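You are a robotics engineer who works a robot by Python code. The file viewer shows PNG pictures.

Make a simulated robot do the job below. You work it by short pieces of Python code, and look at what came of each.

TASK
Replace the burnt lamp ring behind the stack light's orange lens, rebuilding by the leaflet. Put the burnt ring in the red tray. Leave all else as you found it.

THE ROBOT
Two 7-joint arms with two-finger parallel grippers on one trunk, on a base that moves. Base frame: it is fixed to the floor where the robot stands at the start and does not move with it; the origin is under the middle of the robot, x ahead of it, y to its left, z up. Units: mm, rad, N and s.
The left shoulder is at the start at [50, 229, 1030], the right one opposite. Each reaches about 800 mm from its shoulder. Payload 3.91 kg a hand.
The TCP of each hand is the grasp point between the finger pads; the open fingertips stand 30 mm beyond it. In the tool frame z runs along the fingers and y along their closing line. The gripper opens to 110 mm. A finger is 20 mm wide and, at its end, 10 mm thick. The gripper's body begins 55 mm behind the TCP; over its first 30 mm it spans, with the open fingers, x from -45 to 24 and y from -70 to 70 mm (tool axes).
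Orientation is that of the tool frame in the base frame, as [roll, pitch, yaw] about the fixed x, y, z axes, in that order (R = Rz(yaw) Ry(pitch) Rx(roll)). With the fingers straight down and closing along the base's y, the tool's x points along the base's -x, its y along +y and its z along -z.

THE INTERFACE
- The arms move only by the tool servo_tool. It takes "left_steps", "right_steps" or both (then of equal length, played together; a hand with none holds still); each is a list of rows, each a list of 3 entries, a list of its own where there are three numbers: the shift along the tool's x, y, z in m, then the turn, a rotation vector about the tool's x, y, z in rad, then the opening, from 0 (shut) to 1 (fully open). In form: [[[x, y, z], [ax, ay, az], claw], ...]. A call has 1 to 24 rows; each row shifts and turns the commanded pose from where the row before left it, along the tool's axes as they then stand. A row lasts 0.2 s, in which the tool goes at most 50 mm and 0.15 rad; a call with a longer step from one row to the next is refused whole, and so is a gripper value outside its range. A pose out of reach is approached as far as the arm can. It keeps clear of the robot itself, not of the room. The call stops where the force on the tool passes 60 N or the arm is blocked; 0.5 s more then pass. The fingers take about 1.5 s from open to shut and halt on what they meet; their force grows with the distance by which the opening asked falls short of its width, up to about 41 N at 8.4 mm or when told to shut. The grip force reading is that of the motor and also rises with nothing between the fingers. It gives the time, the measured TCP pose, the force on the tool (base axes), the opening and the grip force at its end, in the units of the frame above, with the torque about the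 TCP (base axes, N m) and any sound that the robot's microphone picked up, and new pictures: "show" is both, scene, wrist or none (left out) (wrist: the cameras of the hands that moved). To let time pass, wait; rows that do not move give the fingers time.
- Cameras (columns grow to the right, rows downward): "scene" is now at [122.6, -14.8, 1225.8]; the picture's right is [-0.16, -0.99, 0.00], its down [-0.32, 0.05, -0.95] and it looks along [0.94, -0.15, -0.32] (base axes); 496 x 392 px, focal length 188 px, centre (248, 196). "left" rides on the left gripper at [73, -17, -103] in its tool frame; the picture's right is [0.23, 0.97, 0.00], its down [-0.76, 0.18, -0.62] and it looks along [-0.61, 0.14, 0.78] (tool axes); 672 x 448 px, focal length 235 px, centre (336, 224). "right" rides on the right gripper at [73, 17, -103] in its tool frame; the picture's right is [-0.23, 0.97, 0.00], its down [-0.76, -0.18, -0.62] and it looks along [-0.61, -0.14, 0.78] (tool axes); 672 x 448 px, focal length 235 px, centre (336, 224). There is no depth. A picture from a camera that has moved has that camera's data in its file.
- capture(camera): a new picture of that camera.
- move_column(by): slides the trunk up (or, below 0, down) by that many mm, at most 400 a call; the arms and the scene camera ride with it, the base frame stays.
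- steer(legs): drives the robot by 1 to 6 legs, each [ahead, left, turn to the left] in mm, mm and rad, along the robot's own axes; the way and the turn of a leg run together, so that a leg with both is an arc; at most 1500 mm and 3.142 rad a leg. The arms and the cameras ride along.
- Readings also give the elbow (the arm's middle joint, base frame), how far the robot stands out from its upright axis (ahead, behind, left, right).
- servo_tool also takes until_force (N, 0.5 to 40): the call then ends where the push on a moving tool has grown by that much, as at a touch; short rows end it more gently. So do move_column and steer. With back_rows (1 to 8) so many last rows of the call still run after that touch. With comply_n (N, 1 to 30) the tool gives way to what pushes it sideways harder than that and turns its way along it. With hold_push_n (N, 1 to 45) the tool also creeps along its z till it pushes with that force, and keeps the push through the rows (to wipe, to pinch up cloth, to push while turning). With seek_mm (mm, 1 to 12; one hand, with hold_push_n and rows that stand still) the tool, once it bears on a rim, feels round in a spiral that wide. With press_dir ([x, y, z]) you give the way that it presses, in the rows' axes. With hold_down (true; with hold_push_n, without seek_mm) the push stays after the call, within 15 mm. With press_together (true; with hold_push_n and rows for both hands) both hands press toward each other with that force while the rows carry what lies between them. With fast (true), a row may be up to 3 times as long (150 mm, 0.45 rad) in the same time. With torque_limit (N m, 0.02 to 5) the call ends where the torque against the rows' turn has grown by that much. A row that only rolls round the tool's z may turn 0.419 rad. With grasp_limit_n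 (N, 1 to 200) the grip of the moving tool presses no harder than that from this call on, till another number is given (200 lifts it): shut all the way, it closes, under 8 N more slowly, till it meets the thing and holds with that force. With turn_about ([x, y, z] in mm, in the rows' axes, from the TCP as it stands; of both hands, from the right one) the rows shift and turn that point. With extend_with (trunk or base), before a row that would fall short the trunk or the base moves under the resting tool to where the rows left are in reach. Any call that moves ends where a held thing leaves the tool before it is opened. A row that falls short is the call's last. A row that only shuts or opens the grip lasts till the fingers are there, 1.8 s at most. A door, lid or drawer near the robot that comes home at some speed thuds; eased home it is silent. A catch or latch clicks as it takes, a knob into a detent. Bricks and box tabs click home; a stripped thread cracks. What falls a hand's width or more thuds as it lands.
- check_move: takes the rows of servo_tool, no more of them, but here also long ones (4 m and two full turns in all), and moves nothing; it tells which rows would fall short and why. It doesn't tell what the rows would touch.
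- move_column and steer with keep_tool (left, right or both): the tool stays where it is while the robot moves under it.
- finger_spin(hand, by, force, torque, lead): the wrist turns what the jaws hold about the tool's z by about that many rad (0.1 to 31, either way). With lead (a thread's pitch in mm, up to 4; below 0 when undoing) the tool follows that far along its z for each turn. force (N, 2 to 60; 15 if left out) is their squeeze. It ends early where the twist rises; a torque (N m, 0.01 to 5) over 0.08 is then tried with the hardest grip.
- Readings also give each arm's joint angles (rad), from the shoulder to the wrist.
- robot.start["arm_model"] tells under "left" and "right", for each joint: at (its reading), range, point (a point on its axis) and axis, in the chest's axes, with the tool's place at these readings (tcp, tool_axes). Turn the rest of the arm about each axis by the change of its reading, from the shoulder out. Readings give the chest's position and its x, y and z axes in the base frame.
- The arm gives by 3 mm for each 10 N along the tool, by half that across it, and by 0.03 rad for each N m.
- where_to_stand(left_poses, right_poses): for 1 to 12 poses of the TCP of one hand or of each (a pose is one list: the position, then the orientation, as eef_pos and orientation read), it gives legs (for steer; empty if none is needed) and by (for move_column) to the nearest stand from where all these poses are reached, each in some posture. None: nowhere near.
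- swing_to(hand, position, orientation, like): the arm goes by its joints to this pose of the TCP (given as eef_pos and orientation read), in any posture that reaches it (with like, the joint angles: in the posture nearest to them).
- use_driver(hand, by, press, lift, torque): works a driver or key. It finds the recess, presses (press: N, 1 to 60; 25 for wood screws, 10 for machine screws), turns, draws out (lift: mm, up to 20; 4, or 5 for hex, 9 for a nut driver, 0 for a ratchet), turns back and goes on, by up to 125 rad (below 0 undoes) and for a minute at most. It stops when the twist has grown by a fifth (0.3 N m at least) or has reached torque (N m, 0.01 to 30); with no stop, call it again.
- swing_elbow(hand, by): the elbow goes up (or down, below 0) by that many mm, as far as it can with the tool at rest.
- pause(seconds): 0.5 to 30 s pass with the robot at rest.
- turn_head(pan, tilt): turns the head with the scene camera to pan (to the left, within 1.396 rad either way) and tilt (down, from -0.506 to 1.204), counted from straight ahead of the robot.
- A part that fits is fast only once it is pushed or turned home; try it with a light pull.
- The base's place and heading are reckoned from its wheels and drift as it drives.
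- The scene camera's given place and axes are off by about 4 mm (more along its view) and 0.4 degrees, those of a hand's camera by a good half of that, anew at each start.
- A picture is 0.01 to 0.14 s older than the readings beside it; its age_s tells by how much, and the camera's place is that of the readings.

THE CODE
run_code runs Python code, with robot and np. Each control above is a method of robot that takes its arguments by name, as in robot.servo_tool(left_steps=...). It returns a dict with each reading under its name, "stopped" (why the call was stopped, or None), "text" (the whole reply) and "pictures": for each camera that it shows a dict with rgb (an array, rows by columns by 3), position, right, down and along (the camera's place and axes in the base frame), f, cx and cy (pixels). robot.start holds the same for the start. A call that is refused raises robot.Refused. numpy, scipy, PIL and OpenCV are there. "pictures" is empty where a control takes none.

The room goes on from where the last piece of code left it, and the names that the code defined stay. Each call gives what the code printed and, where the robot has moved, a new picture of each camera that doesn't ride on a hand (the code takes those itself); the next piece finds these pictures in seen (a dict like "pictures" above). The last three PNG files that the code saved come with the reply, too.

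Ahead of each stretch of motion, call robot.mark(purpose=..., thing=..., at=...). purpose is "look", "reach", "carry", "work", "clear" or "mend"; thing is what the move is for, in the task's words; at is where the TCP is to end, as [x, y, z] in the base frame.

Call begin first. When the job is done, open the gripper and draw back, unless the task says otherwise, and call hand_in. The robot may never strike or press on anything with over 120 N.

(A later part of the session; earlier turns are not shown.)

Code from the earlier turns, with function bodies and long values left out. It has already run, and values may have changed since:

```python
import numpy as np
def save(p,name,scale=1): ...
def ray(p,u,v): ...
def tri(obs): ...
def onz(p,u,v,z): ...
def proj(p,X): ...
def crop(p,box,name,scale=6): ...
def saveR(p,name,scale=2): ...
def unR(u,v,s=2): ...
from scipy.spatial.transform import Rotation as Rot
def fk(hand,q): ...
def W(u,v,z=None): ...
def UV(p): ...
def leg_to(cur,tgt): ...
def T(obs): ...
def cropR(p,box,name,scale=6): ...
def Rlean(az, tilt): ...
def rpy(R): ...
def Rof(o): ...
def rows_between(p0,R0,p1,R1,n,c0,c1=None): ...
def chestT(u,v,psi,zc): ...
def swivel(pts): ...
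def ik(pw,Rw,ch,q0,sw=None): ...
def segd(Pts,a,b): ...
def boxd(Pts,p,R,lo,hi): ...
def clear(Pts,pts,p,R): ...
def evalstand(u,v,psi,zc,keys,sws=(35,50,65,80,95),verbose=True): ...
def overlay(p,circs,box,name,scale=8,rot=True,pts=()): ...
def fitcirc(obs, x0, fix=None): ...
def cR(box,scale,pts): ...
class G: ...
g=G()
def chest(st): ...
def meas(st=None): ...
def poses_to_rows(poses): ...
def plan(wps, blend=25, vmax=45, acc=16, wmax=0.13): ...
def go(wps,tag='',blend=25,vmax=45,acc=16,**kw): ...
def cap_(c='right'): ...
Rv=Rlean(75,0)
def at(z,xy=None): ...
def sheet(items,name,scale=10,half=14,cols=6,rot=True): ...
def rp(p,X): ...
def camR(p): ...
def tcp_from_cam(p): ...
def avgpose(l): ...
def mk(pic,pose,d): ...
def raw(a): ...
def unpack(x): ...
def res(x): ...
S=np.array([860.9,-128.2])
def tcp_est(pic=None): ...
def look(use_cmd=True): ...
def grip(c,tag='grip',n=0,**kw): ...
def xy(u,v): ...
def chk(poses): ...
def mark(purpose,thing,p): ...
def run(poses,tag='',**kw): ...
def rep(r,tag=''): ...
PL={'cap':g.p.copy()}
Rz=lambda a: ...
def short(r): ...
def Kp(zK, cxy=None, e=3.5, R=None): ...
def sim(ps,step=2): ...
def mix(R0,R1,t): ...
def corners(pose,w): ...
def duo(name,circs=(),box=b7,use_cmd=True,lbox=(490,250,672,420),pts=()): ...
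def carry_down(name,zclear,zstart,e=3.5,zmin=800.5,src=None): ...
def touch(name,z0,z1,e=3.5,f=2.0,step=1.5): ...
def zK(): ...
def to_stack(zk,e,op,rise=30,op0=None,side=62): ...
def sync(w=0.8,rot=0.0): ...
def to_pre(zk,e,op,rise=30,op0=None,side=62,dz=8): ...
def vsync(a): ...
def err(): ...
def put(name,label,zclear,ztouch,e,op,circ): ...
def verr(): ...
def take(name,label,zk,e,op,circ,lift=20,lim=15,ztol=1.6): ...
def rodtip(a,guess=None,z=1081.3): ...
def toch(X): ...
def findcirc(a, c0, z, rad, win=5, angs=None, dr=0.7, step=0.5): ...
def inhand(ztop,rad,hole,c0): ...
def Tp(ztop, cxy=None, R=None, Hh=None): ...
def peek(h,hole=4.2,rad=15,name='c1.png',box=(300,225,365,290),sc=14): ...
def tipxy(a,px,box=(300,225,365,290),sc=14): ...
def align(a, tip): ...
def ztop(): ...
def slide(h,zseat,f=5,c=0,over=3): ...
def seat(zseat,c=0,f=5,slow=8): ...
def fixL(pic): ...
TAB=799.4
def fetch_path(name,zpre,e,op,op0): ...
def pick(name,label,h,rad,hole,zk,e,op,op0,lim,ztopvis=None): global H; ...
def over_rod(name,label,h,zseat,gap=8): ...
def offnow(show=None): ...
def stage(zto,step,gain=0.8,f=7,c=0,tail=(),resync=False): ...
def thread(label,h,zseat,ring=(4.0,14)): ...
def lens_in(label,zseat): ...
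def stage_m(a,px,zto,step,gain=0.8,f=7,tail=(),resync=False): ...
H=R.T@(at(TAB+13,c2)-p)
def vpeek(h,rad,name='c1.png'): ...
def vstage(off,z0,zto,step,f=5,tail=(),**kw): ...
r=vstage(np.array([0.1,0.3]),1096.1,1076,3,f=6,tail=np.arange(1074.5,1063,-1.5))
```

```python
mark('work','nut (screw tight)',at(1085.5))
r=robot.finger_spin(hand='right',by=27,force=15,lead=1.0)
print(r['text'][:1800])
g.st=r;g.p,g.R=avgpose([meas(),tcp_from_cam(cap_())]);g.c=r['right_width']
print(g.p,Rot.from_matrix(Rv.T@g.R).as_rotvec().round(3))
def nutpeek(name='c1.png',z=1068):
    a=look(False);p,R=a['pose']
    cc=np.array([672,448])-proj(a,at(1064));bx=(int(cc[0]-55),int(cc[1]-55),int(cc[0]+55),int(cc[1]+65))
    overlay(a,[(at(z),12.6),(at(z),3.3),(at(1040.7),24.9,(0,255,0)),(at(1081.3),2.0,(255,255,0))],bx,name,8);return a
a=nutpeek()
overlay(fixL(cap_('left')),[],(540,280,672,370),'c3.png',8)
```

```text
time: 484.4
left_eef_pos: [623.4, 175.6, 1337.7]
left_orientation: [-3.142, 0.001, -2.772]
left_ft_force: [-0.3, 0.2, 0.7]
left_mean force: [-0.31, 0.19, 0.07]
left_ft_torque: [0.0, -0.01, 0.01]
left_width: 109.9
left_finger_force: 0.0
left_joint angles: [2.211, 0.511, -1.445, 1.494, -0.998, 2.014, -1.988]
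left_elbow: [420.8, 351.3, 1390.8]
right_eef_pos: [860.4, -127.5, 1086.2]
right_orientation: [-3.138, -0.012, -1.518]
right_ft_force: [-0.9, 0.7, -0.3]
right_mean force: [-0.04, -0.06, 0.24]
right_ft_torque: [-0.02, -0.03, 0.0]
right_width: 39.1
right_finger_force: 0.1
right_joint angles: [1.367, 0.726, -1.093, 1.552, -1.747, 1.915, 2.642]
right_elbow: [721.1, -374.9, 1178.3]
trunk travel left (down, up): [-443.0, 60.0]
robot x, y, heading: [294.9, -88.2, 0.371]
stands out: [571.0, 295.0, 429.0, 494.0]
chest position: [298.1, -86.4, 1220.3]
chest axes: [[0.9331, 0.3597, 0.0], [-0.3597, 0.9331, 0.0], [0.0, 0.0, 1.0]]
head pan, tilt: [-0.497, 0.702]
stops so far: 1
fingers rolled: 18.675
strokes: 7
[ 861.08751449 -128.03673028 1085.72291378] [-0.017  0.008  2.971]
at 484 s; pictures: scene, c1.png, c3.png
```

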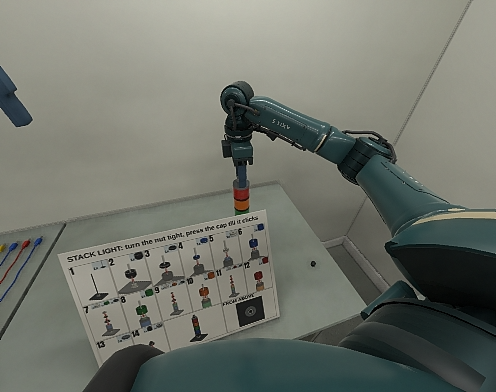

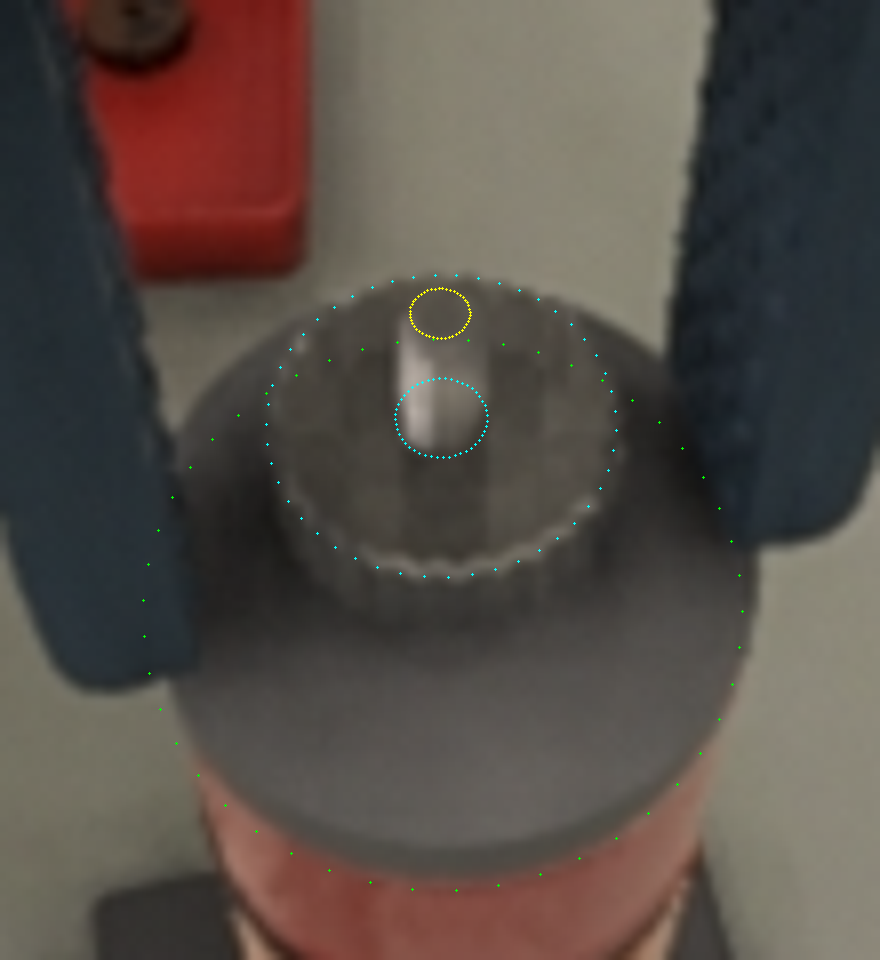

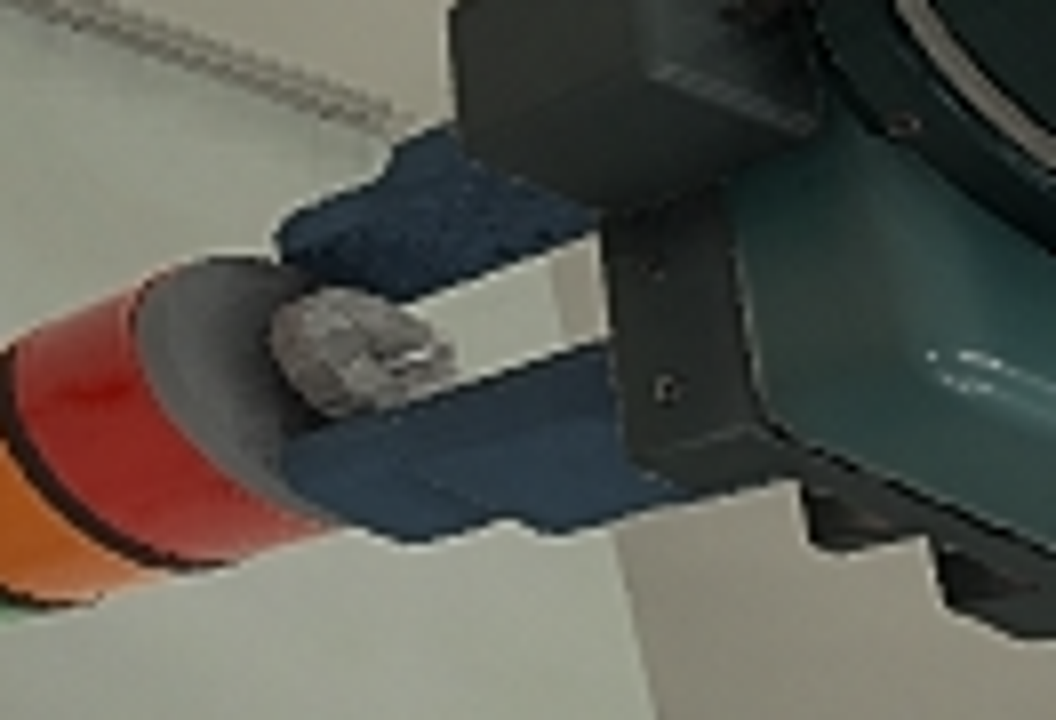

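```python
print(r['stopped'])
r=robot.finger_spin(hand='right',by=16,force=15,lead=1.0,torque=0.3)
print(r['stopped']);print('\n'.join(l for l in r['text'].split('\n') if not l.startswith('left')))
g.st=r;g.p,g.R=avgpose([meas(),tcp_from_cam(cap_())]);g.c=r['right_width']
print(g.p,Rot.from_matrix(Rv.T@g.R).as_rotvec().round(3))
a=nutpeek(z=1066)
overlay(fixL(cap_('left')),[],(540,280,672,370),'c3.png',8)
```

```text
None
the twist at the wrist rose to the torque asked for
time: 539.0
right_eef_pos: [859.6, -128.0, 1084.4]
right_orientation: [3.141, -0.001, -0.743]
right_ft_force: [0.7, -0.2, -0.5]
right_mean force: [0.09, -0.01, 0.0]
right_ft_torque: [0.01, -0.02, 0.01]
right_width: 39.1
right_finger_force: 0.2
right_joint angles: [1.358, 0.726, -1.084, 1.552, -1.745, 1.909, 1.868]
right_elbow: [720.1, -374.4, 1175.6]
trunk travel left (down, up): [-441.0, 62.0]
robot x, y, heading: [294.9, -88.2, 0.371]
stands out: [571.0, 295.0, 429.0, 495.0]
chest position: [298.1, -86.4, 1220.3]
chest axes: [[0.9331, 0.3597, 0.0], [-0.3597, 0.9331, 0.0], [0.0, 0.0, 1.0]]
head pan, tilt: [-0.497, 0.702]
stops so far: 1
fingers rolled: 7.854
strokes: 6
stopped: the twist at the wrist rose to the torque asked for
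[ 860.15104935 -127.83901805 1084.22357583] [-1.000e-03 -1.000e-03  2.197e+00]
at 539 s; pictures: scene, c1.png, c3.png
```

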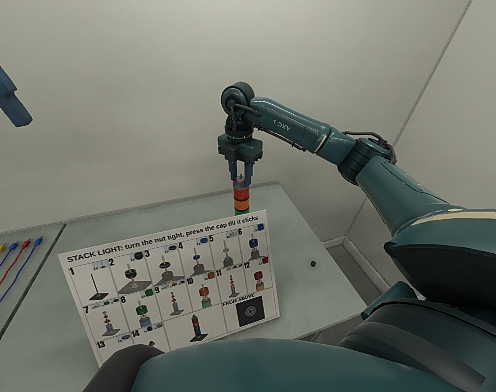

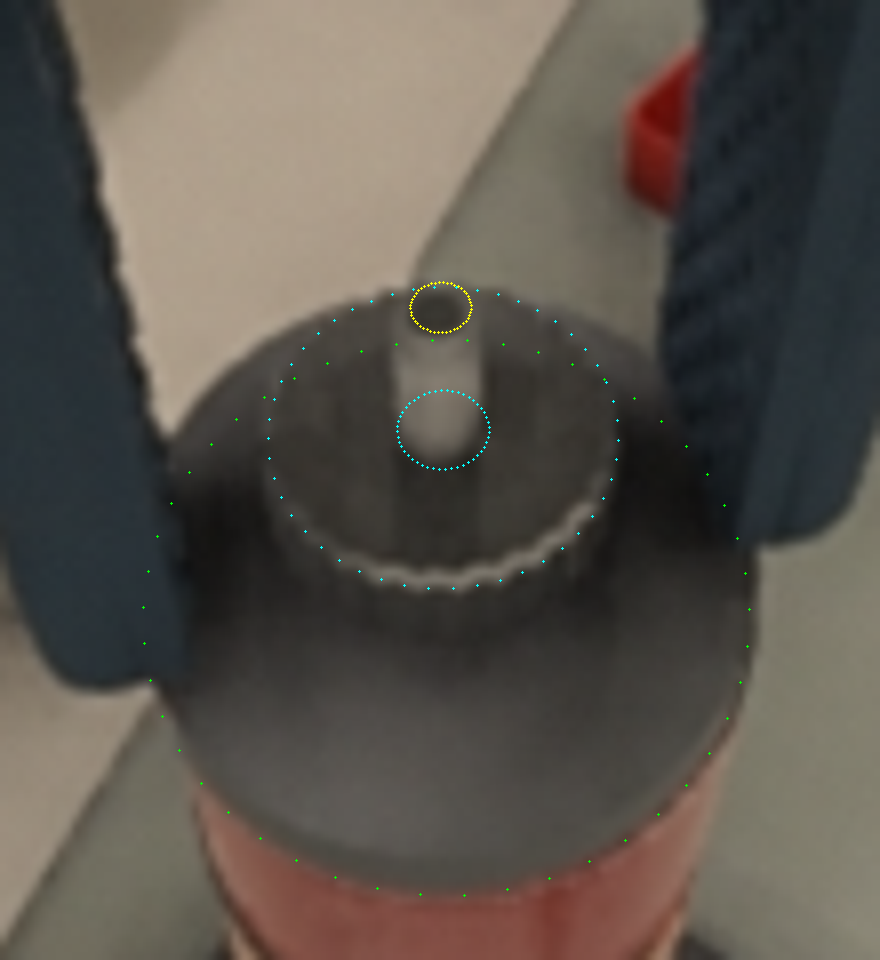

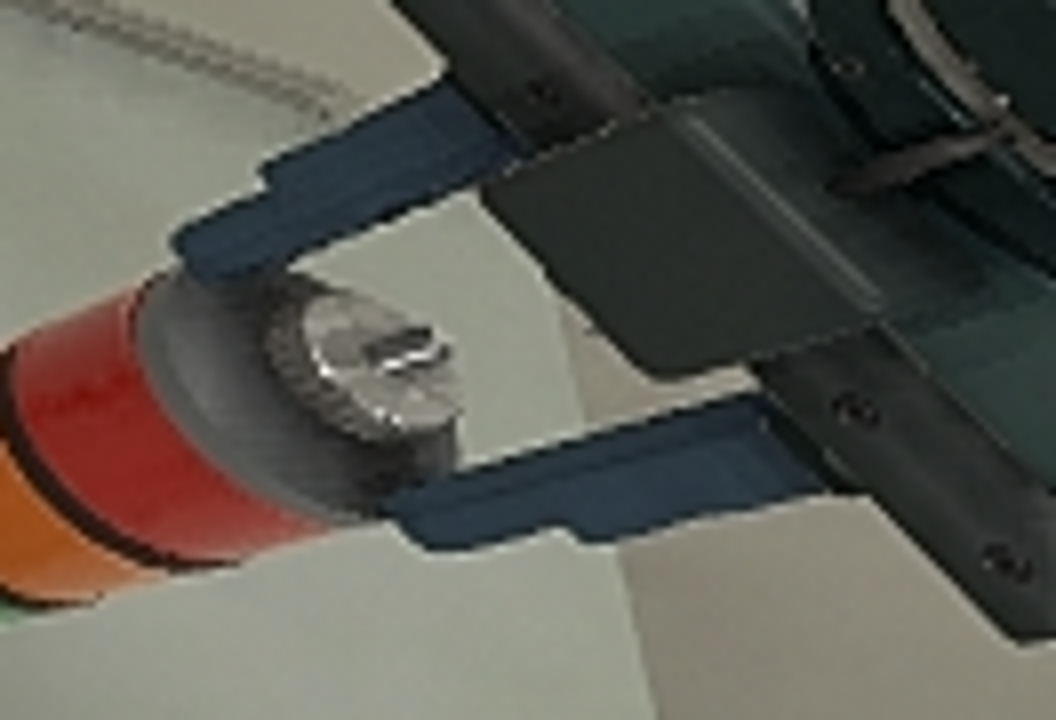

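```python
Rc=Rv@Rz(2.197);C=PL['cap'][:2];p0=g.p.copy()
wps=[(at(1135),Rc,39,25),(at(1135,xy(335,165)),Rc,36),(at(930,C),Rc,34),(at(848,C),Rc,34,30)]
ps=plan(wps,blend=[14,45,40]);chk(ps);sim(ps,1)
```

```text
check 15 every row is in reach
[ 349.   263.4 1095.2] [ 1.38  0.72 -1.08  1.55 -1.73  1.93  1.87] sw 111 leaf 95 axis 68
[ 349.4  263.2 1119. ] [ 1.42  0.71 -1.06  1.53 -1.71  1.97  1.87] sw 112 leaf 116 axis 92
[ 348.1  252.8 1134.7] [ 1.45  0.73 -1.05  1.53 -1.69  2.01  1.86] sw 113 leaf 130 axis 108
[ 342.4  214.8 1135. ] [ 1.43  0.83 -1.03  1.58 -1.67  2.01  1.81] sw 112 leaf 133 axis 108
[ 332.   176.  1128.6] [ 1.4   0.95 -1.01  1.64 -1.65  1.99  1.76] sw 111 leaf 137 axis 102
[ 311.7  151.7 1106. ] [ 1.32  1.07 -1.01  1.75 -1.63  1.93  1.75] sw 108 leaf 123 axis 85
[ 285.2  136.3 1073.2] [ 1.23  1.19 -1.02  1.88 -1.62  1.83  1.76] sw 104 leaf 97 axis 75
[ 258.7  121.1 1040.3] [ 1.14  1.31 -1.05  2.   -1.63  1.71  1.76] sw 98 leaf 77 axis 89
[ 232.2  105.8 1007.3] [ 1.06  1.42 -1.1   2.09 -1.65  1.58  1.76] sw 92 leaf 67 axis 118
[205.7  90.6 974.4] [ 0.98  1.53 -1.17  2.16 -1.7   1.43  1.75] sw 86 leaf 68 axis 148
[182.   76.9 941.7] [ 0.91  1.6  -1.25  2.2  -1.76  1.29  1.74] sw 80 leaf 79 axis 175
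[172.3  71.3 914. ] [ 0.85  1.6  -1.3   2.19 -1.83  1.2   1.75] sw 76 leaf 85 axis 186
[170.   70.  885.1] [ 0.81  1.57 -1.35  2.15 -1.89  1.13  1.77] sw 74 leaf 88 axis 189
[170.  70. 859.] [ 0.77  1.52 -1.38  2.1  -1.94  1.08  1.78] sw 72 leaf 92 axis 189
[170.  70. 848.] [ 0.76  1.5  -1.4   2.08 -1.96  1.05  1.79] sw 71 leaf 94 axis 189
[170.  70. 848.] [ 0.76  1.5  -1.4   2.08 -1.96  1.05  1.79] sw 71 leaf 94 axis 189
at 539 s; pictures: scene
```

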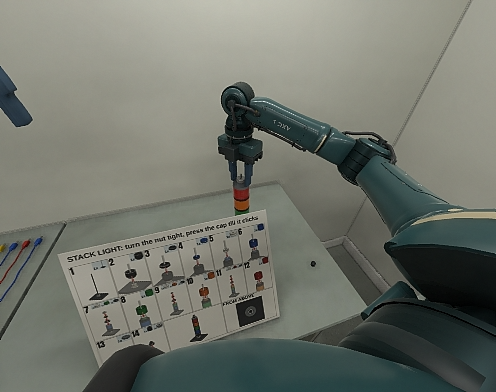

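```python
mark('clear','nut',at(1126))
mark('reach','cap',at(830.5,C))
wps=[(at(1127),Rc,39,25),(at(1125,xy(335,165)),Rc,36),(at(930,C),Rc,34),(at(848,C),Rc,34,30)]
ps=plan(wps,blend=[10,45,40]);t=chk(ps);assert 'every row' in t
r=run(ps,'to cap');assert not r['stopped']
sync(0.7,0.5)
a=look(False);c1,s1=findcirc(a,C,TAB+12,7.0,win=6);print(c1,s1,c1-C)
cc=proj(a,at(TAB+8,C));cc=np.array([672,448])-cc;bx=(int(cc[0]-35),int(cc[1]-35),int(cc[0]+35),int(cc[1]+35));print(bx)
overlay(a,[(at(TAB+12,C),7.2),(at(TAB,C),7.2,(0,255,0))],bx,'c1.png',13)
```

```text
check 15 every row is in reach
to cap t 542.4  | p [ 707.9 -344.6  846.8] err [-3.2  0.6 -1.2] rot [-0. -1.  2.] w 34.8 gf 0.1 F [-0.5, 0.6, -1.0] T [0.0, 0.02, -0.01] 
     q [1.025, 1.508, -1.676, 2.093, -1.967, 1.038, 1.805] el [  -1.8 -120.  1196.5] zc 1219.2
sync [-2.76  0.35 -0.83]
[ 710.1  -345.47] 6.39 [-1.00153392 -0.29912646]
(300, 236, 370, 306)
at 542 s; pictures: scene, c1.png
```

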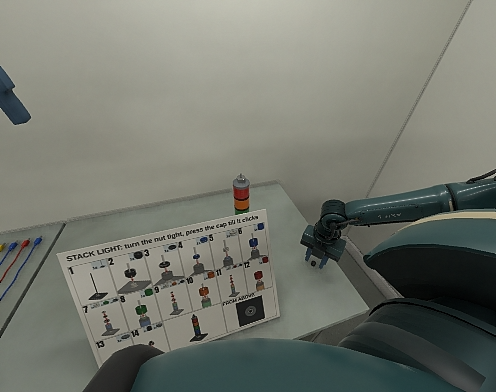

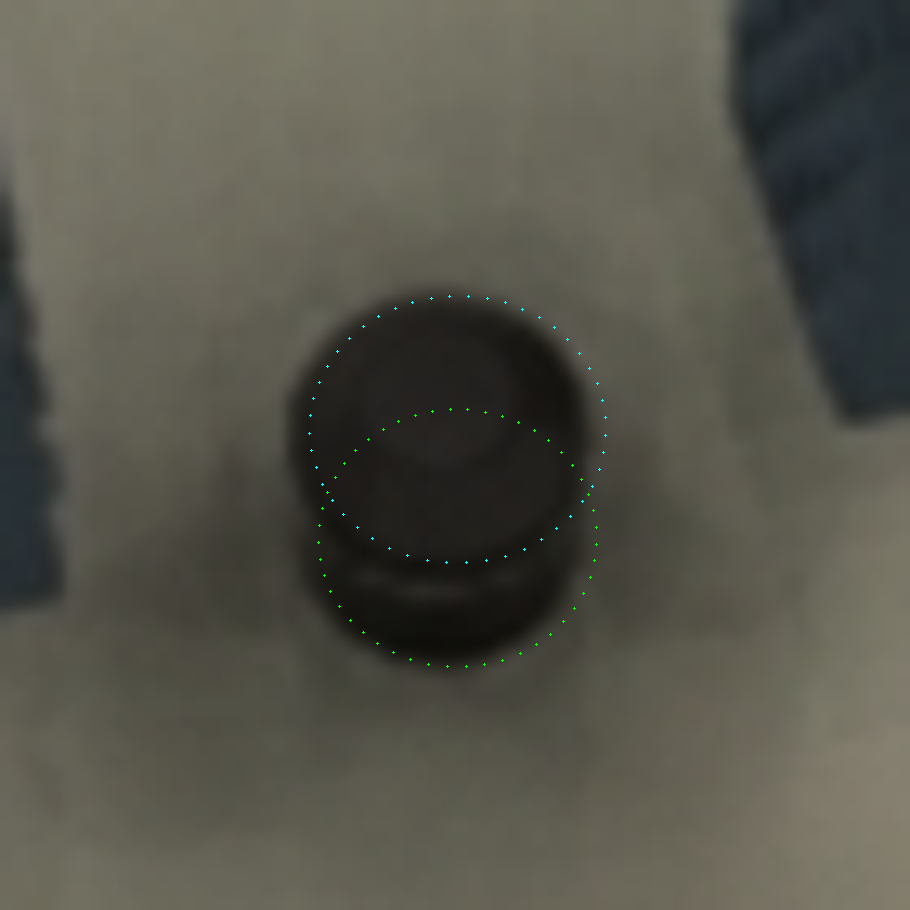

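```python
cc1=np.array([710.3,-345.6])
r=go([(at(831.0,cc1),Rc,26)],'down',vmax=9,until_force=5);assert not r['stopped']
er=err();print('err',er)
a=look(False);c1,s1=findcirc(a,cc1,TAB+12,7.2,win=4);p,R=a['pose'];print(c1,s1,(R.T@(at(TAB+12,c1)-p)).round(2),p)
cc=proj(a,at(TAB+8,C));cc=np.array([672,448])-cc;bx=(int(cc[0]-35),int(cc[1]-35),int(cc[0]+35),int(cc[1]+35));print(bx)
overlay(a,[(at(TAB+12,c1),7.2),(at(TAB,c1),7.2,(0,255,0))],bx,'c1.png',13)
```

```text
down t 543.8  | p [ 710.  -345.6  830.5] err [-0.3  0.  -0.5] rot [-0. -1.  2.] w 26.0 gf 0.2 F [0.2, 0.2, 0.1] T [0.01, -0.01, -0.02] 
     q [0.997, 1.477, -1.689, 2.047, -1.986, 0.998, 1.808] el [   2.8 -117.8 1190.4] zc 1219.1
err [ 0.2 -0.2 -0.3]
[ 709.9 -344.7] 5.99 [-1.18 -0.38 19.27] [ 710.48680149 -345.76010543  830.67604253]
(298, 220, 368, 290)
at 544 s; pictures: scene, c1.png
```

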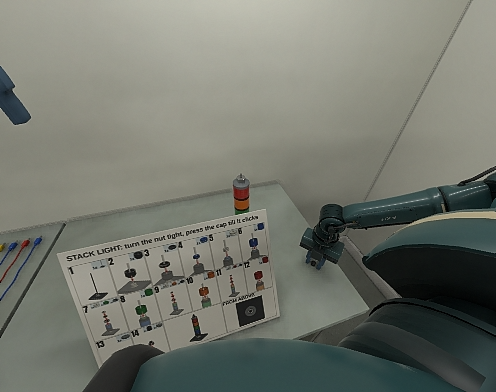

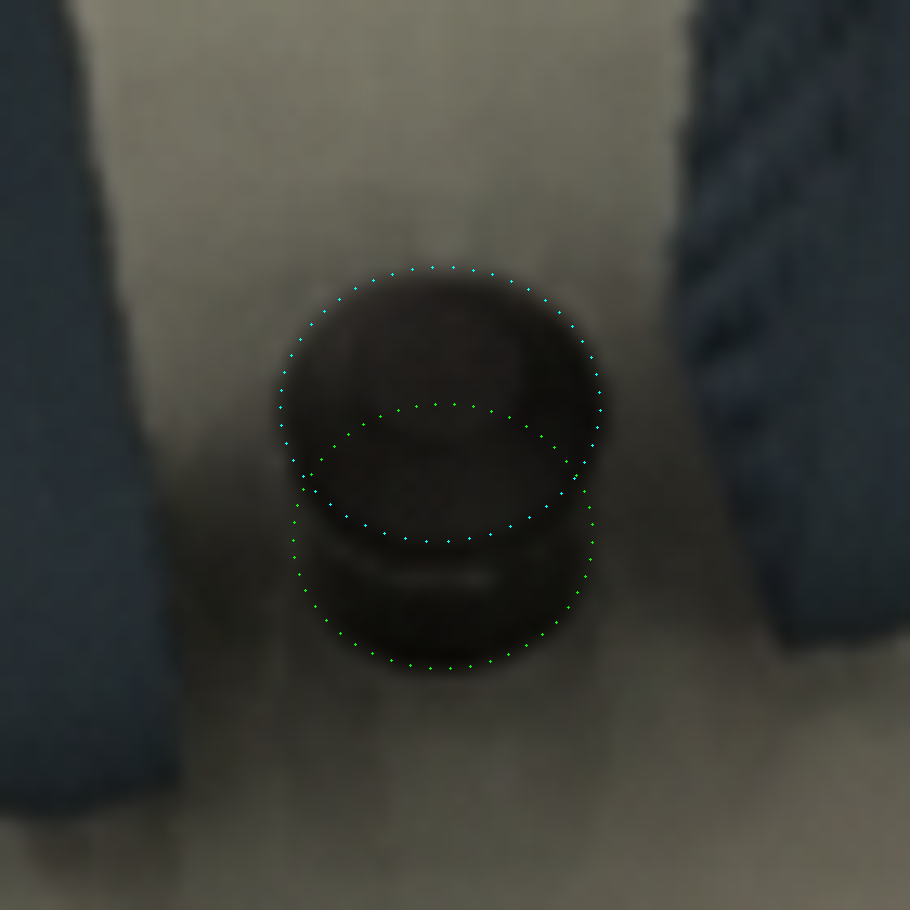

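```python
grip(0,n=1,grasp_limit_n=32)
a=look(False);p,R=a['pose']
cb,sb=findcirc(a,cc1,TAB+0.3,7.2,win=3,angs=np.radians(np.arange(-100,15,3)));print('bottom',cb,sb,(R.T@(at(TAB,cb)-p)).round(2))
H=np.array([-0.8,0,p[2]-(TAB+12)]);print(H)
top=p+R@H
overlay(a,[(top,7.2),(top-[0,0,12],7.2,(0,255,0))],bx,'c2.png',10)
assert abs(g.st['right_width']-14)<1.5
mark('carry','cap',Tp(1083,R=Rc))
zt=1081.3+12+7
wps=[(at(930,cc1),Rc,0),(Tp(zt+10,xy(335,165),Rc),Rc,0),(Tp(zt+10,R=Rc),Rc,0,28),(Tp(zt,R=Rc),Rc,0,6)]
ps=plan(wps,blend=[45,40,5],vmax=42);t=chk(ps);assert 'every row' in t
r=run(ps,'over rod');assert not r['stopped']
def cpeek(name='c1.png'):
    a=look(False);p,R=a['pose'];top=p+R@H
    az=np.arctan2(R[1,0],R[0,0])
    cl,sl=findcirc(a,S,1040.7,24.5,win=3,angs=az+np.radians(np.arange(-55,70,2)))
    cn_,sn=findcirc(a,S,1066.2,12.6,win=3,angs=az+np.radians(np.arange(-100,110,3)),dr=0.5)
    print('top',top.round(1),'gap',round(top[2]-12-1081.3,1),'off S',(top[:2]-S).round(2),'lid',(cl-S).round(2),sl,'nut',(cn_-S).round(2),sn,'tilt',(R[:2,2]*1000).round())
    cc=np.array([672,448])-proj(a,at(1072));bx=(int(cc[0]-42),int(cc[1]-45),int(cc[0]+42),int(cc[1]+55))
    overlay(a,[(top,7.2),(top-[0,0,12],7.2),(at(1040.7),24.9,(0,255,0)),(at(1066.2),12.6,(0,255,0)),(at(1066.2),3.0,(255,255,0)),(at(1081.3),2.0,(255,255,0)),(top-[0,0,12],3.3,(255,0,255))],bx,name,10)
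    return a
a=cpeek()
overlay(fixL(cap_('left')),[],(540,280,672,370),'c3.png',8)
```

```text
grip t 544.8  | p [ 710.  -345.6  830.5] err [-0.3  0.  -0.5] rot [-0. -1.  2.] w 14.0 gf 31.7 F [-0.2, 0.6, -0.3] T [0.0, -0.05, -0.01] 
     q [0.997, 1.477, -1.691, 2.047, -1.986, 0.998, 1.808] el [   2.8 -117.8 1190.4] zc 1219.1
     > right_mean force: [0.28, -0.18, -0.13]
bottom [ 710.  -345.3] 5.89 [-7.100e-01 -1.000e-02  3.128e+01]
[-0.8         0.         19.27621233]
check 16 every row is in reach
over rod t 548.4  | p [ 862.7 -128.6 1120.5] err [1.2 0.1 0.9] rot [-4. -2.  4.] w 14.0 gf 32.3 F [-0.3, 0.2, -0.3] T [0.04, -0.01, -0.01] 
     q [1.609, 0.766, -1.367, 1.52, -1.557, 1.805, 1.868] el [ 173.2   28.2 1241.3] zc 1227.5
top [ 862.9 -128.4 1100.6] gap 7.3 off S [ 1.95 -0.17] lid [0.5 0.4] 5.89 nut [-1.5  1.4] 5.49 tilt [ 2. -3.]
at 548 s; pictures: scene, c2.png, c1.png, c3.png
```

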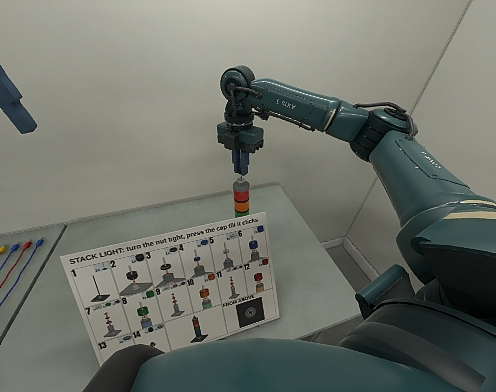

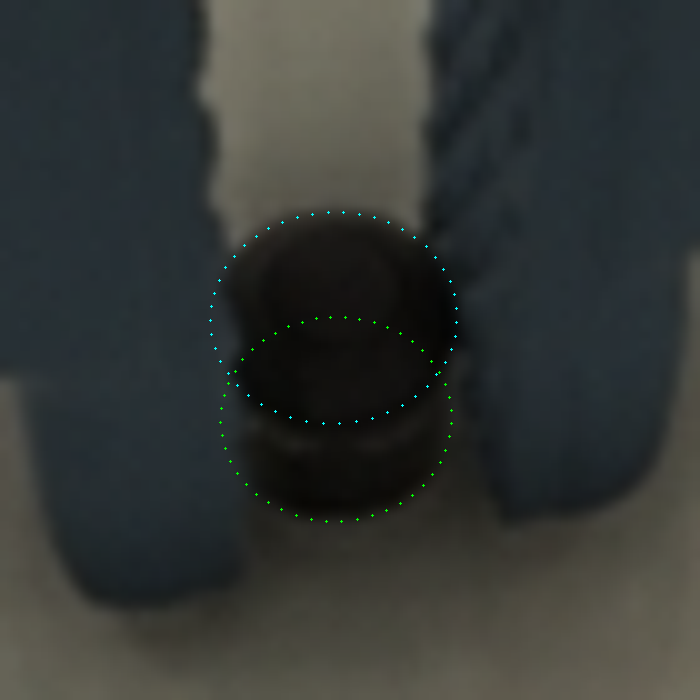

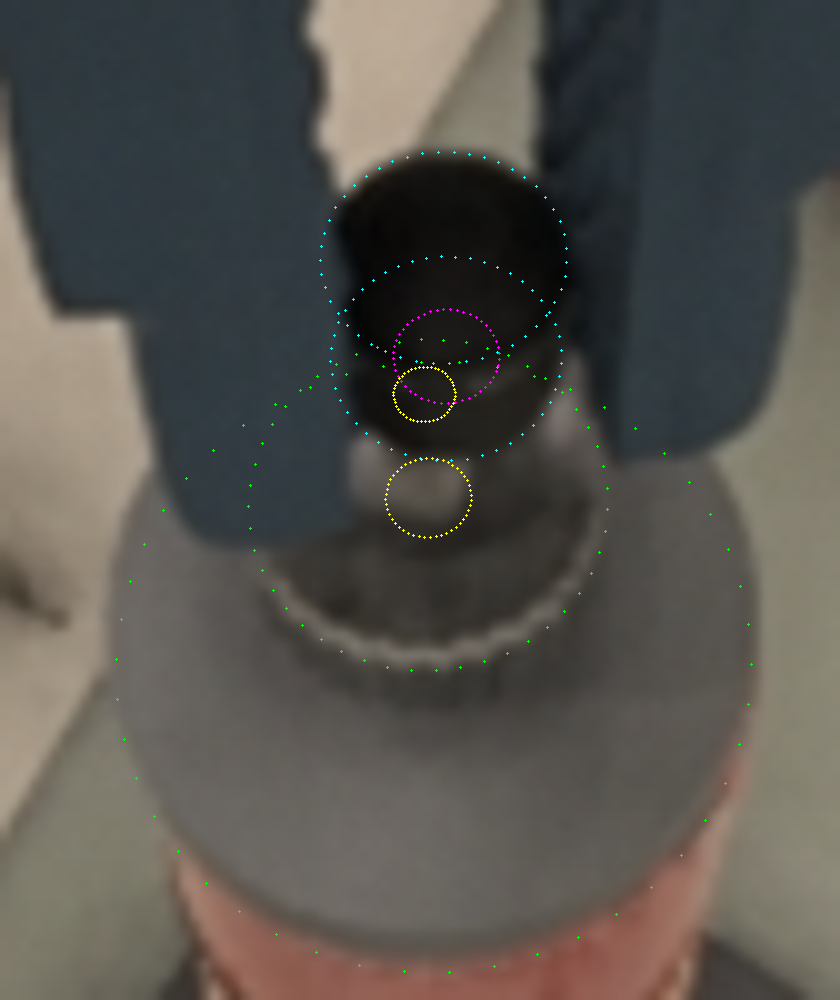

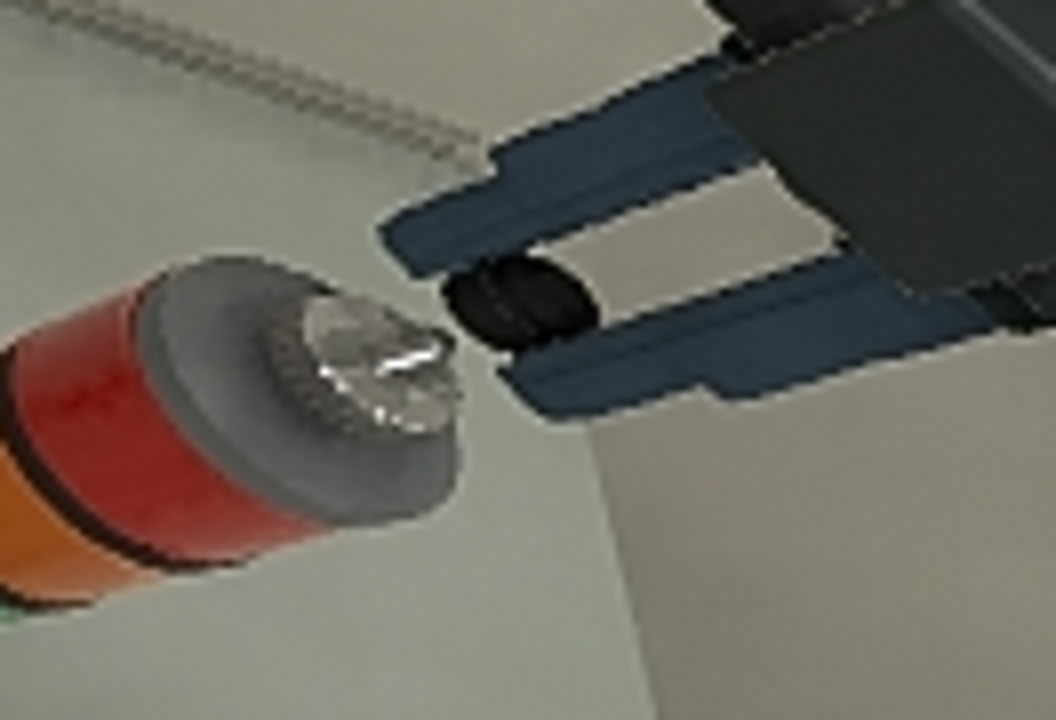

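```python
def cstage(off,z0,zto,step,f=5,tail=(),**kw):
    g.p=Tp(z0,R=Rc)+np.r_[off,0]
    first=min(1.0,max(0,z0-zto)*0.3);n=max(1,int(np.ceil((z0-first-zto)/step)))
    zs=[z0-first]+list(np.linspace(z0-first,zto,n+1)[1:])+list(tail)
    return run([(Tp(z,R=Rc),Rc,0) for z in zs],'down',until_force=f,**kw)
mark('work','cap (press on the rod)',Tp(1083,R=Rc))
r=cstage(0.75*np.array([2.2,-0.2]),1100.6,1094.8,3)
a=cpeek()
overlay(fixL(cap_('left')),[],(540,280,672,370),'c3.png',8)
```

```text
down t 549.5  | p [ 861.6 -129.1 1112.5] err [ 0.1 -0.4 -1.6] rot [-4. -2.  2.] w 14.0 gf 31.0 F [0.6, -0.6, 0.4] T [0.0, 0.02, 0.05] 
     q [1.595, 0.77, -1.37, 1.529, -1.564, 1.791, 1.871] el [ 172.6   29.8 1233.7] zc 1227.5
top [ 861.9 -128.5 1093.3] gap 0.0 off S [ 1.03 -0.27] lid [0.4 0.1] 6.0 nut [-1.6  1.3] 5.12 tilt [ 2. -2.]
at 550 s; pictures: scene, c1.png, c3.png
```

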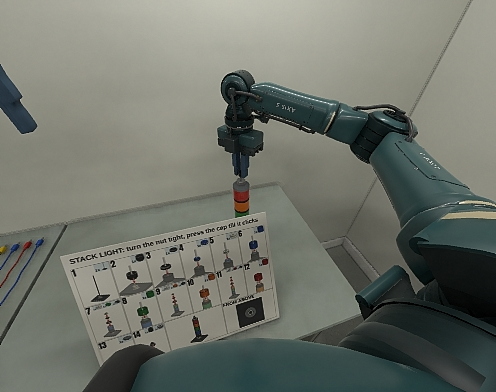

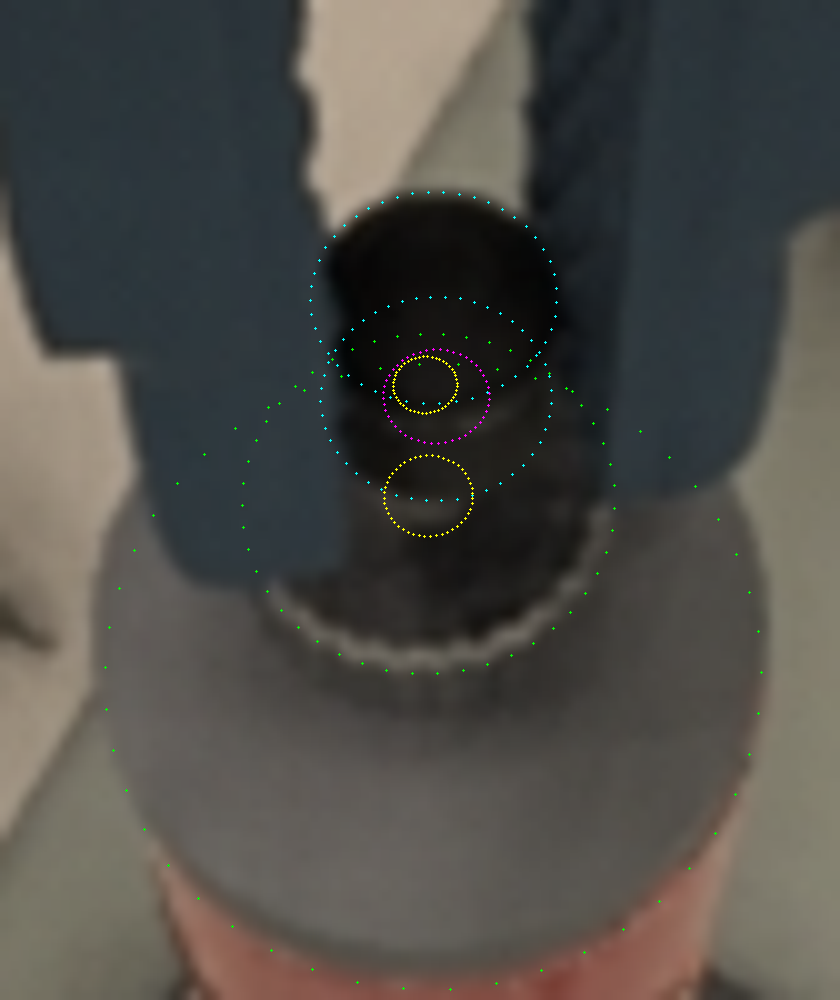

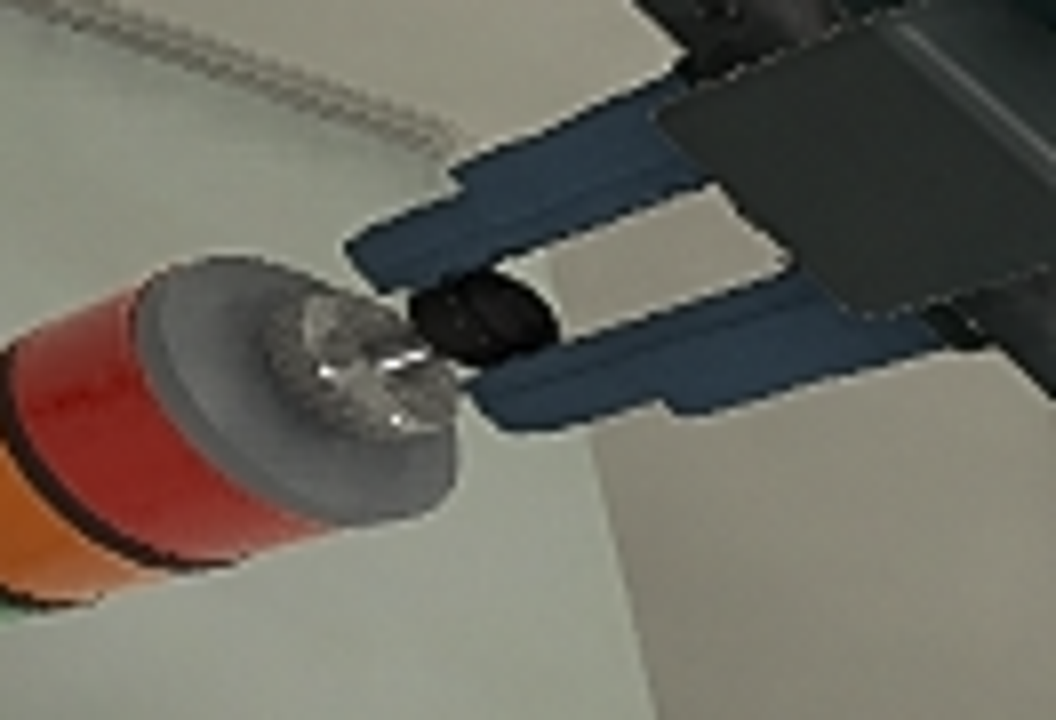

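```python
r=cstage(0.8*np.array([1.3,-0.4]),1093.4,1092.5,1,f=5,tail=np.arange(1091,1079,-1.5))
print(r['stopped'],(g.p+g.R@H)[2])
print([l for l in r['text'].split('\n') if 'sound' in l or 'heard' in l or 'click' in l])
a=cpeek()
overlay(fixL(cap_('left')),[],(540,280,672,370),'c3.png',8)
```

```text
down t 552.3 STOP: stopped in row 10 (right hand): the force on the tool changed by as much as was asked; the commanded pose now lies on the row's line, as far along as the tool got | p [ 862.1 -128.8 1103.6] err [ 0.6 -0.1  0.7] rot [-4. -2.  2.] w 14.0 gf 31.3 F [0.0, 0.4, 0.9] T [-0.02, -0.02, -0.03] 
     q [1.578, 0.777, -1.374, 1.543, -1.573, 1.773, 1.876] el [ 171.4   30.8 1233.9] zc 1227.4
stopped in row 10 (right hand): the force on the tool changed by as much as was asked; the commanded pose now lies on the row's line, as far along as the tool got 1083.6520021252459
[]
top [ 861.5 -128.4 1083.6] gap -9.7 off S [ 0.63 -0.21] lid [1.8 0. ] 6.2 nut [-0.5  0.6] 5.05 tilt [ 3. -3.]
at 552 s; pictures: scene, c1.png, c3.png
```

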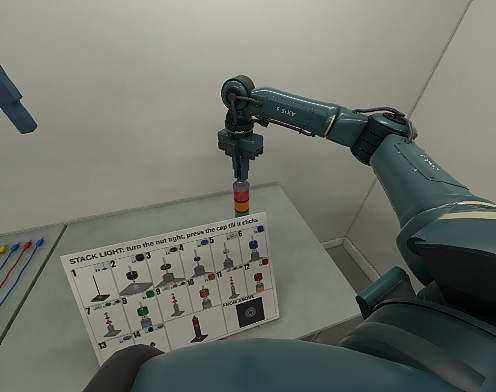

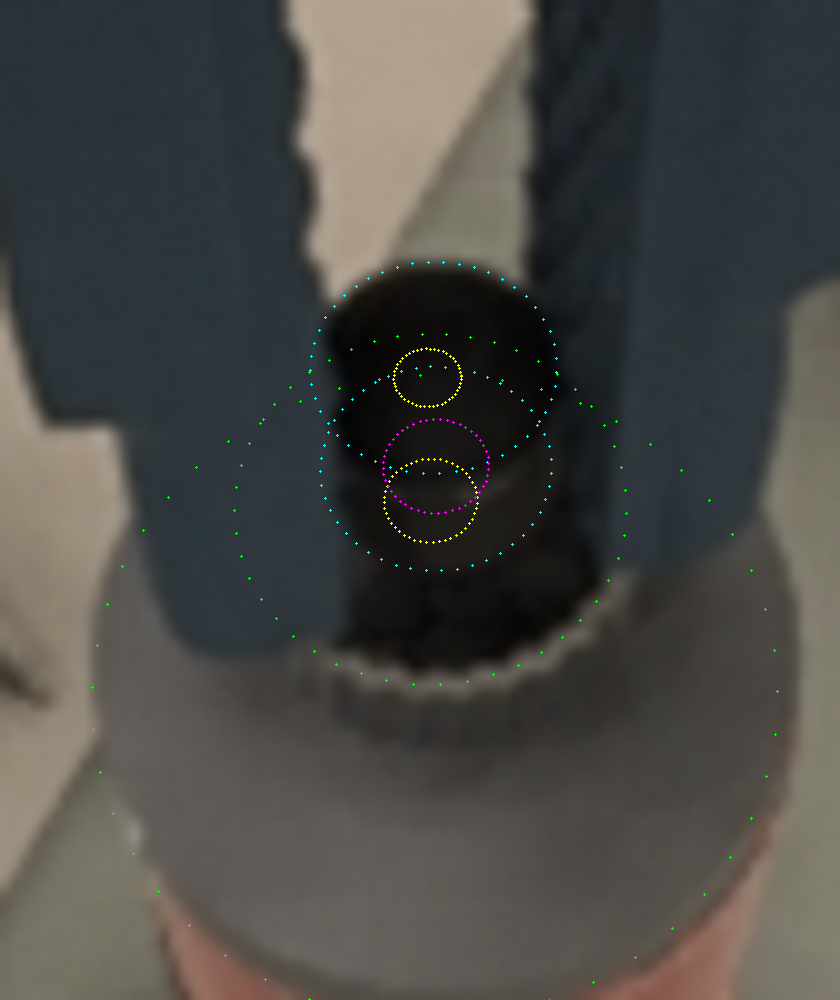

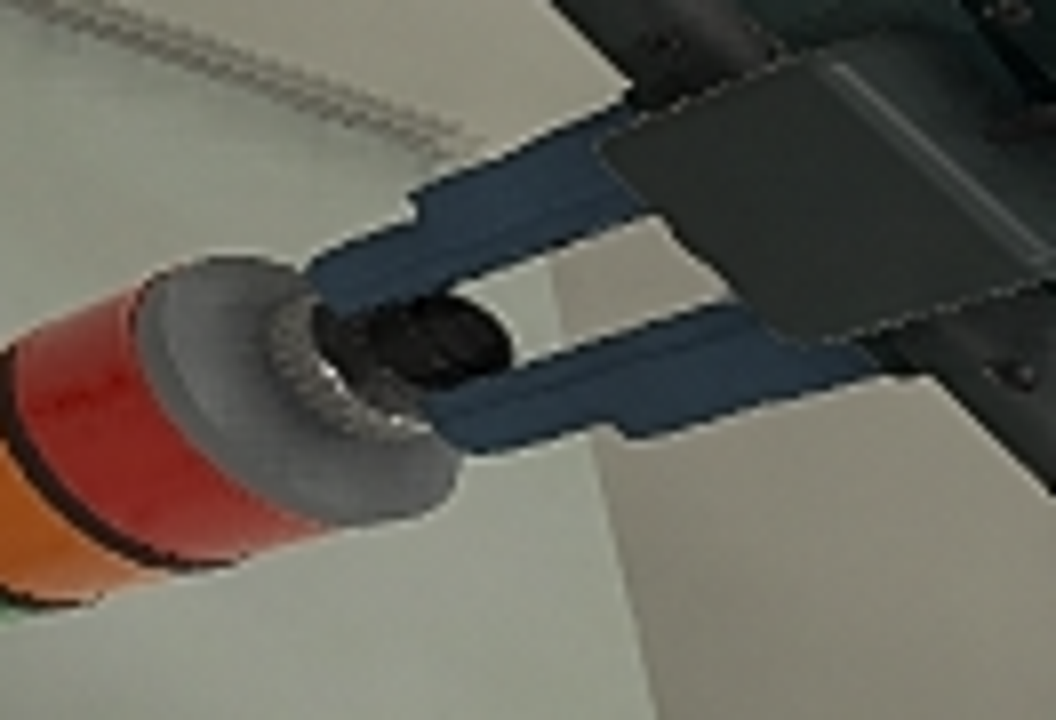

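```python
p0=g.p.copy()
r=run([(p0-[0,0,1.2*k],Rc,0) for k in range(1,12)],'press',until_force=25)
print('\n'.join(l for l in r['text'].split('\n') if not l.startswith('left')))
a=cpeek()
overlay(fixL(cap_('left')),[],(540,280,672,370),'c3.png',8)
```

```text
press t 554.7  | p [ 861.2 -128.5 1103.4] err [-0.3  0.2 13.7] rot [ 0. -7.  1.] w 14.1 gf 32.0 F [0.9, -4.4, 20.3] T [-0.15, 0.06, 0.01] 
     q [1.573, 0.775, -1.374, 1.543, -1.581, 1.766, 1.878] el [ 172.5   27.3 1232.4] zc 1228.8
     > heard: snap
time: 554.7
right_eef_pos: [861.2, -128.5, 1103.4]
right_orientation: [-3.137, -0.005, -0.742]
right_ft_force: [0.9, -4.4, 20.3]
right_ft_torque: [-0.15, 0.06, 0.01]
right_width: 14.1
right_finger_force: 32.0
right_joint angles: [1.573, 0.775, -1.374, 1.543, -1.581, 1.766, 1.878]
right_elbow: [719.8, -387.1, 1232.4]
right joints allow a turn about the tool's z of: [1.047, -4.887]
trunk travel left (down, up): [-448.0, 55.0]
robot x, y, heading: [294.9, -88.2, 0.371]
stands out: [571.0, 295.0, 432.0, 499.0]
chest position: [296.1, -87.3, 1228.8]
chest axes: [[0.9331, 0.3596, 0.0018], [-0.3596, 0.9331, -0.0002], [-0.0018, -0.0005, 1.0]]
head pan, tilt: [-0.497, 0.702]
heard: snap
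stops so far: 1
top [ 861.4 -127.7 1082.9] gap -10.4 off S [0.55 0.49] lid [1.9 0.5] 6.26 nut [-0.4  1.2] 5.12 tilt [8. 1.]
at 555 s; pictures: scene, c1.png, c3.png
```

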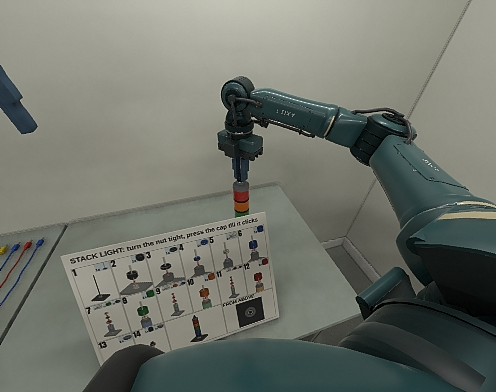

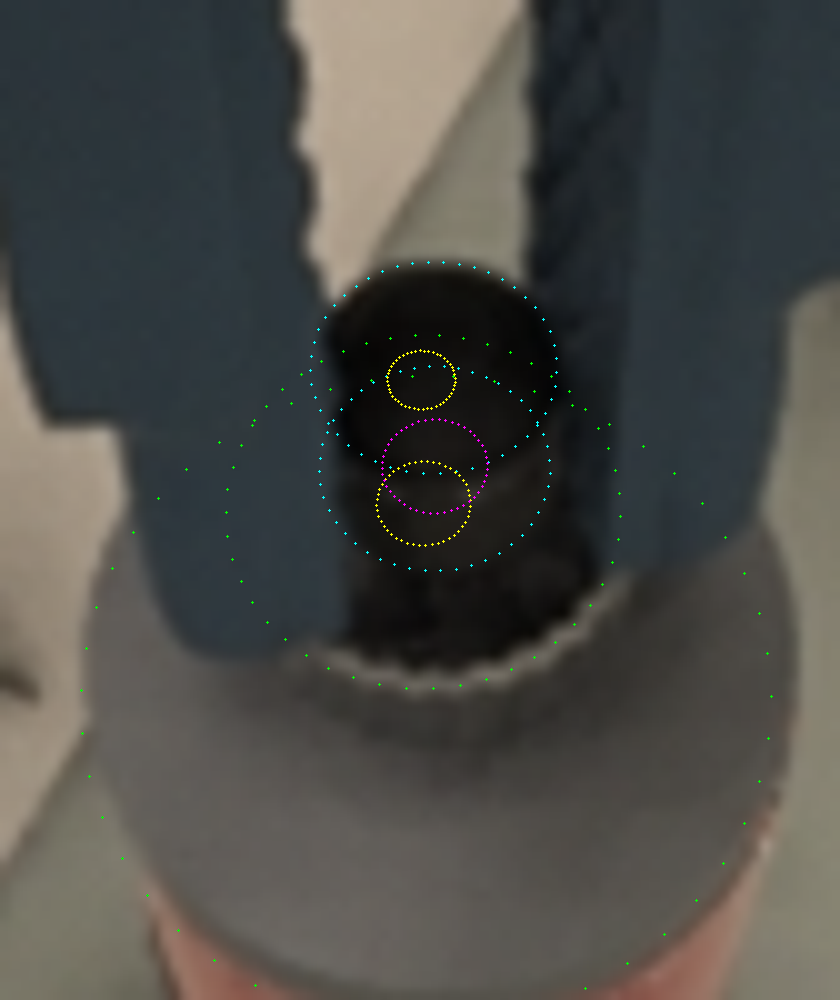

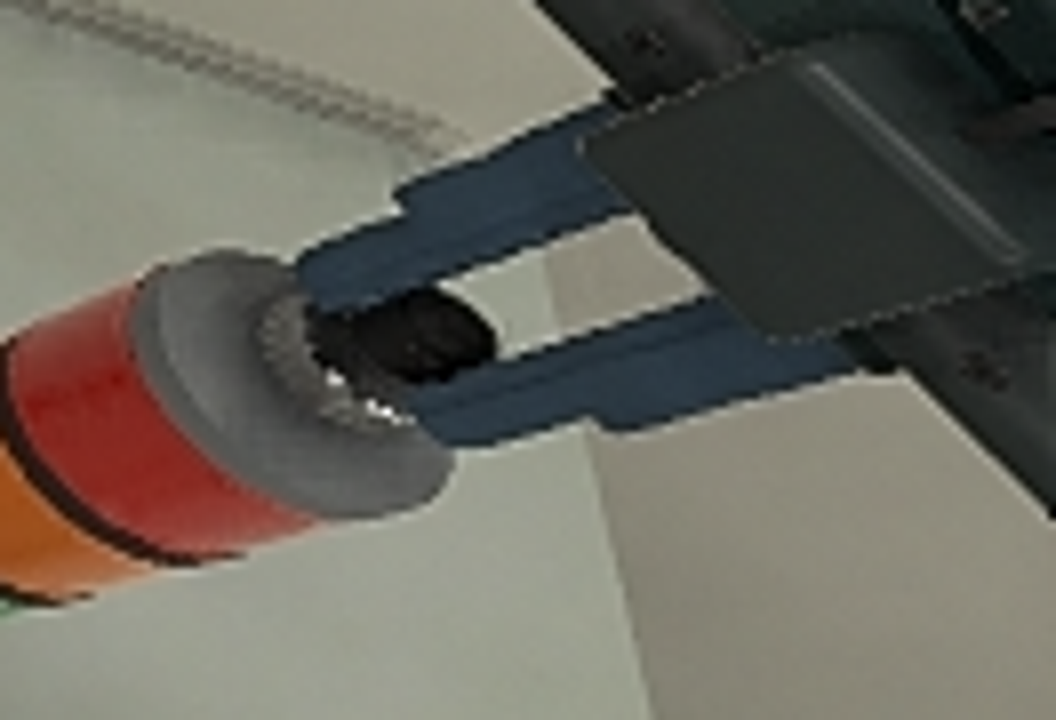

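```python
p0=g.p.copy()
r=run([(p0+[0,0,d],Rc,0) for d in (4,8,11,12.5)],'ease')
print(r['right_ft_force'])
p0=g.p.copy()
r=run([(p0+[0,0,d],Rc,0) for d in (0.8,1.6,2.4,3.0,3.0,3.0)],'light pull',until_force=3.5)
print('\n'.join(l for l in r['text'].split('\n') if l.startswith('right_ft') or 'heard' in l or 'mean' in l or 'stop' in l))
a=cpeek()
overlay(fixL(cap_('left')),[],(540,280,672,370),'c3.png',8)
```

```text
ease t 555.7  | p [ 861.4 -128.5 1103.4] err [-0.1  0.2  1.2] rot [-3.  0.  0.] w 14.0 gf 31.4 F [-0.2, -1.3, -1.9] T [0.07, -0.06, 0.0] 
     q [1.576, 0.775, -1.372, 1.545, -1.574, 1.773, 1.88] el [ 173.1   28.6 1232.8] zc 1226.4
[-0.2, -1.3, -1.9]
light pull t 556.9 STOP: stopped in row 4 (right hand): the force on the tool changed by as much as was asked; the commanded pose now lies on the row's line, as far along as the tool got | p [ 859.3 -129.7 1103.1] err [-2.2 -1.  -0.3] rot [-0.  0.  0.] w 14.0 gf 31.2 F [0.4, -0.1, 1.0] T [-0.03, -0.05, -0.01] 
     q [1.576, 0.775, -1.37, 1.545, -1.573, 1.775, 1.88] el [ 170.3   27.6 1229.5] zc 1226.7
     > heard: pop
right_ft_force: [0.4, -0.1, 1.0]
right_ft_torque: [-0.03, -0.05, -0.01]
heard: pop
stops so far: 1
stopped in row 4 (right hand): the force on the tool changed by as much as was asked; the commanded pose now lies on the row's line, as far along as the tool got
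top [ 859.8 -128.4 1084.1] gap -9.2 off S [-1.07 -0.19] lid [ 0.5 -0.4] 6.45 nut [-1.7  0.3] 5.4 tilt [-0.  1.]
at 557 s; pictures: scene, c1.png, c3.png
```

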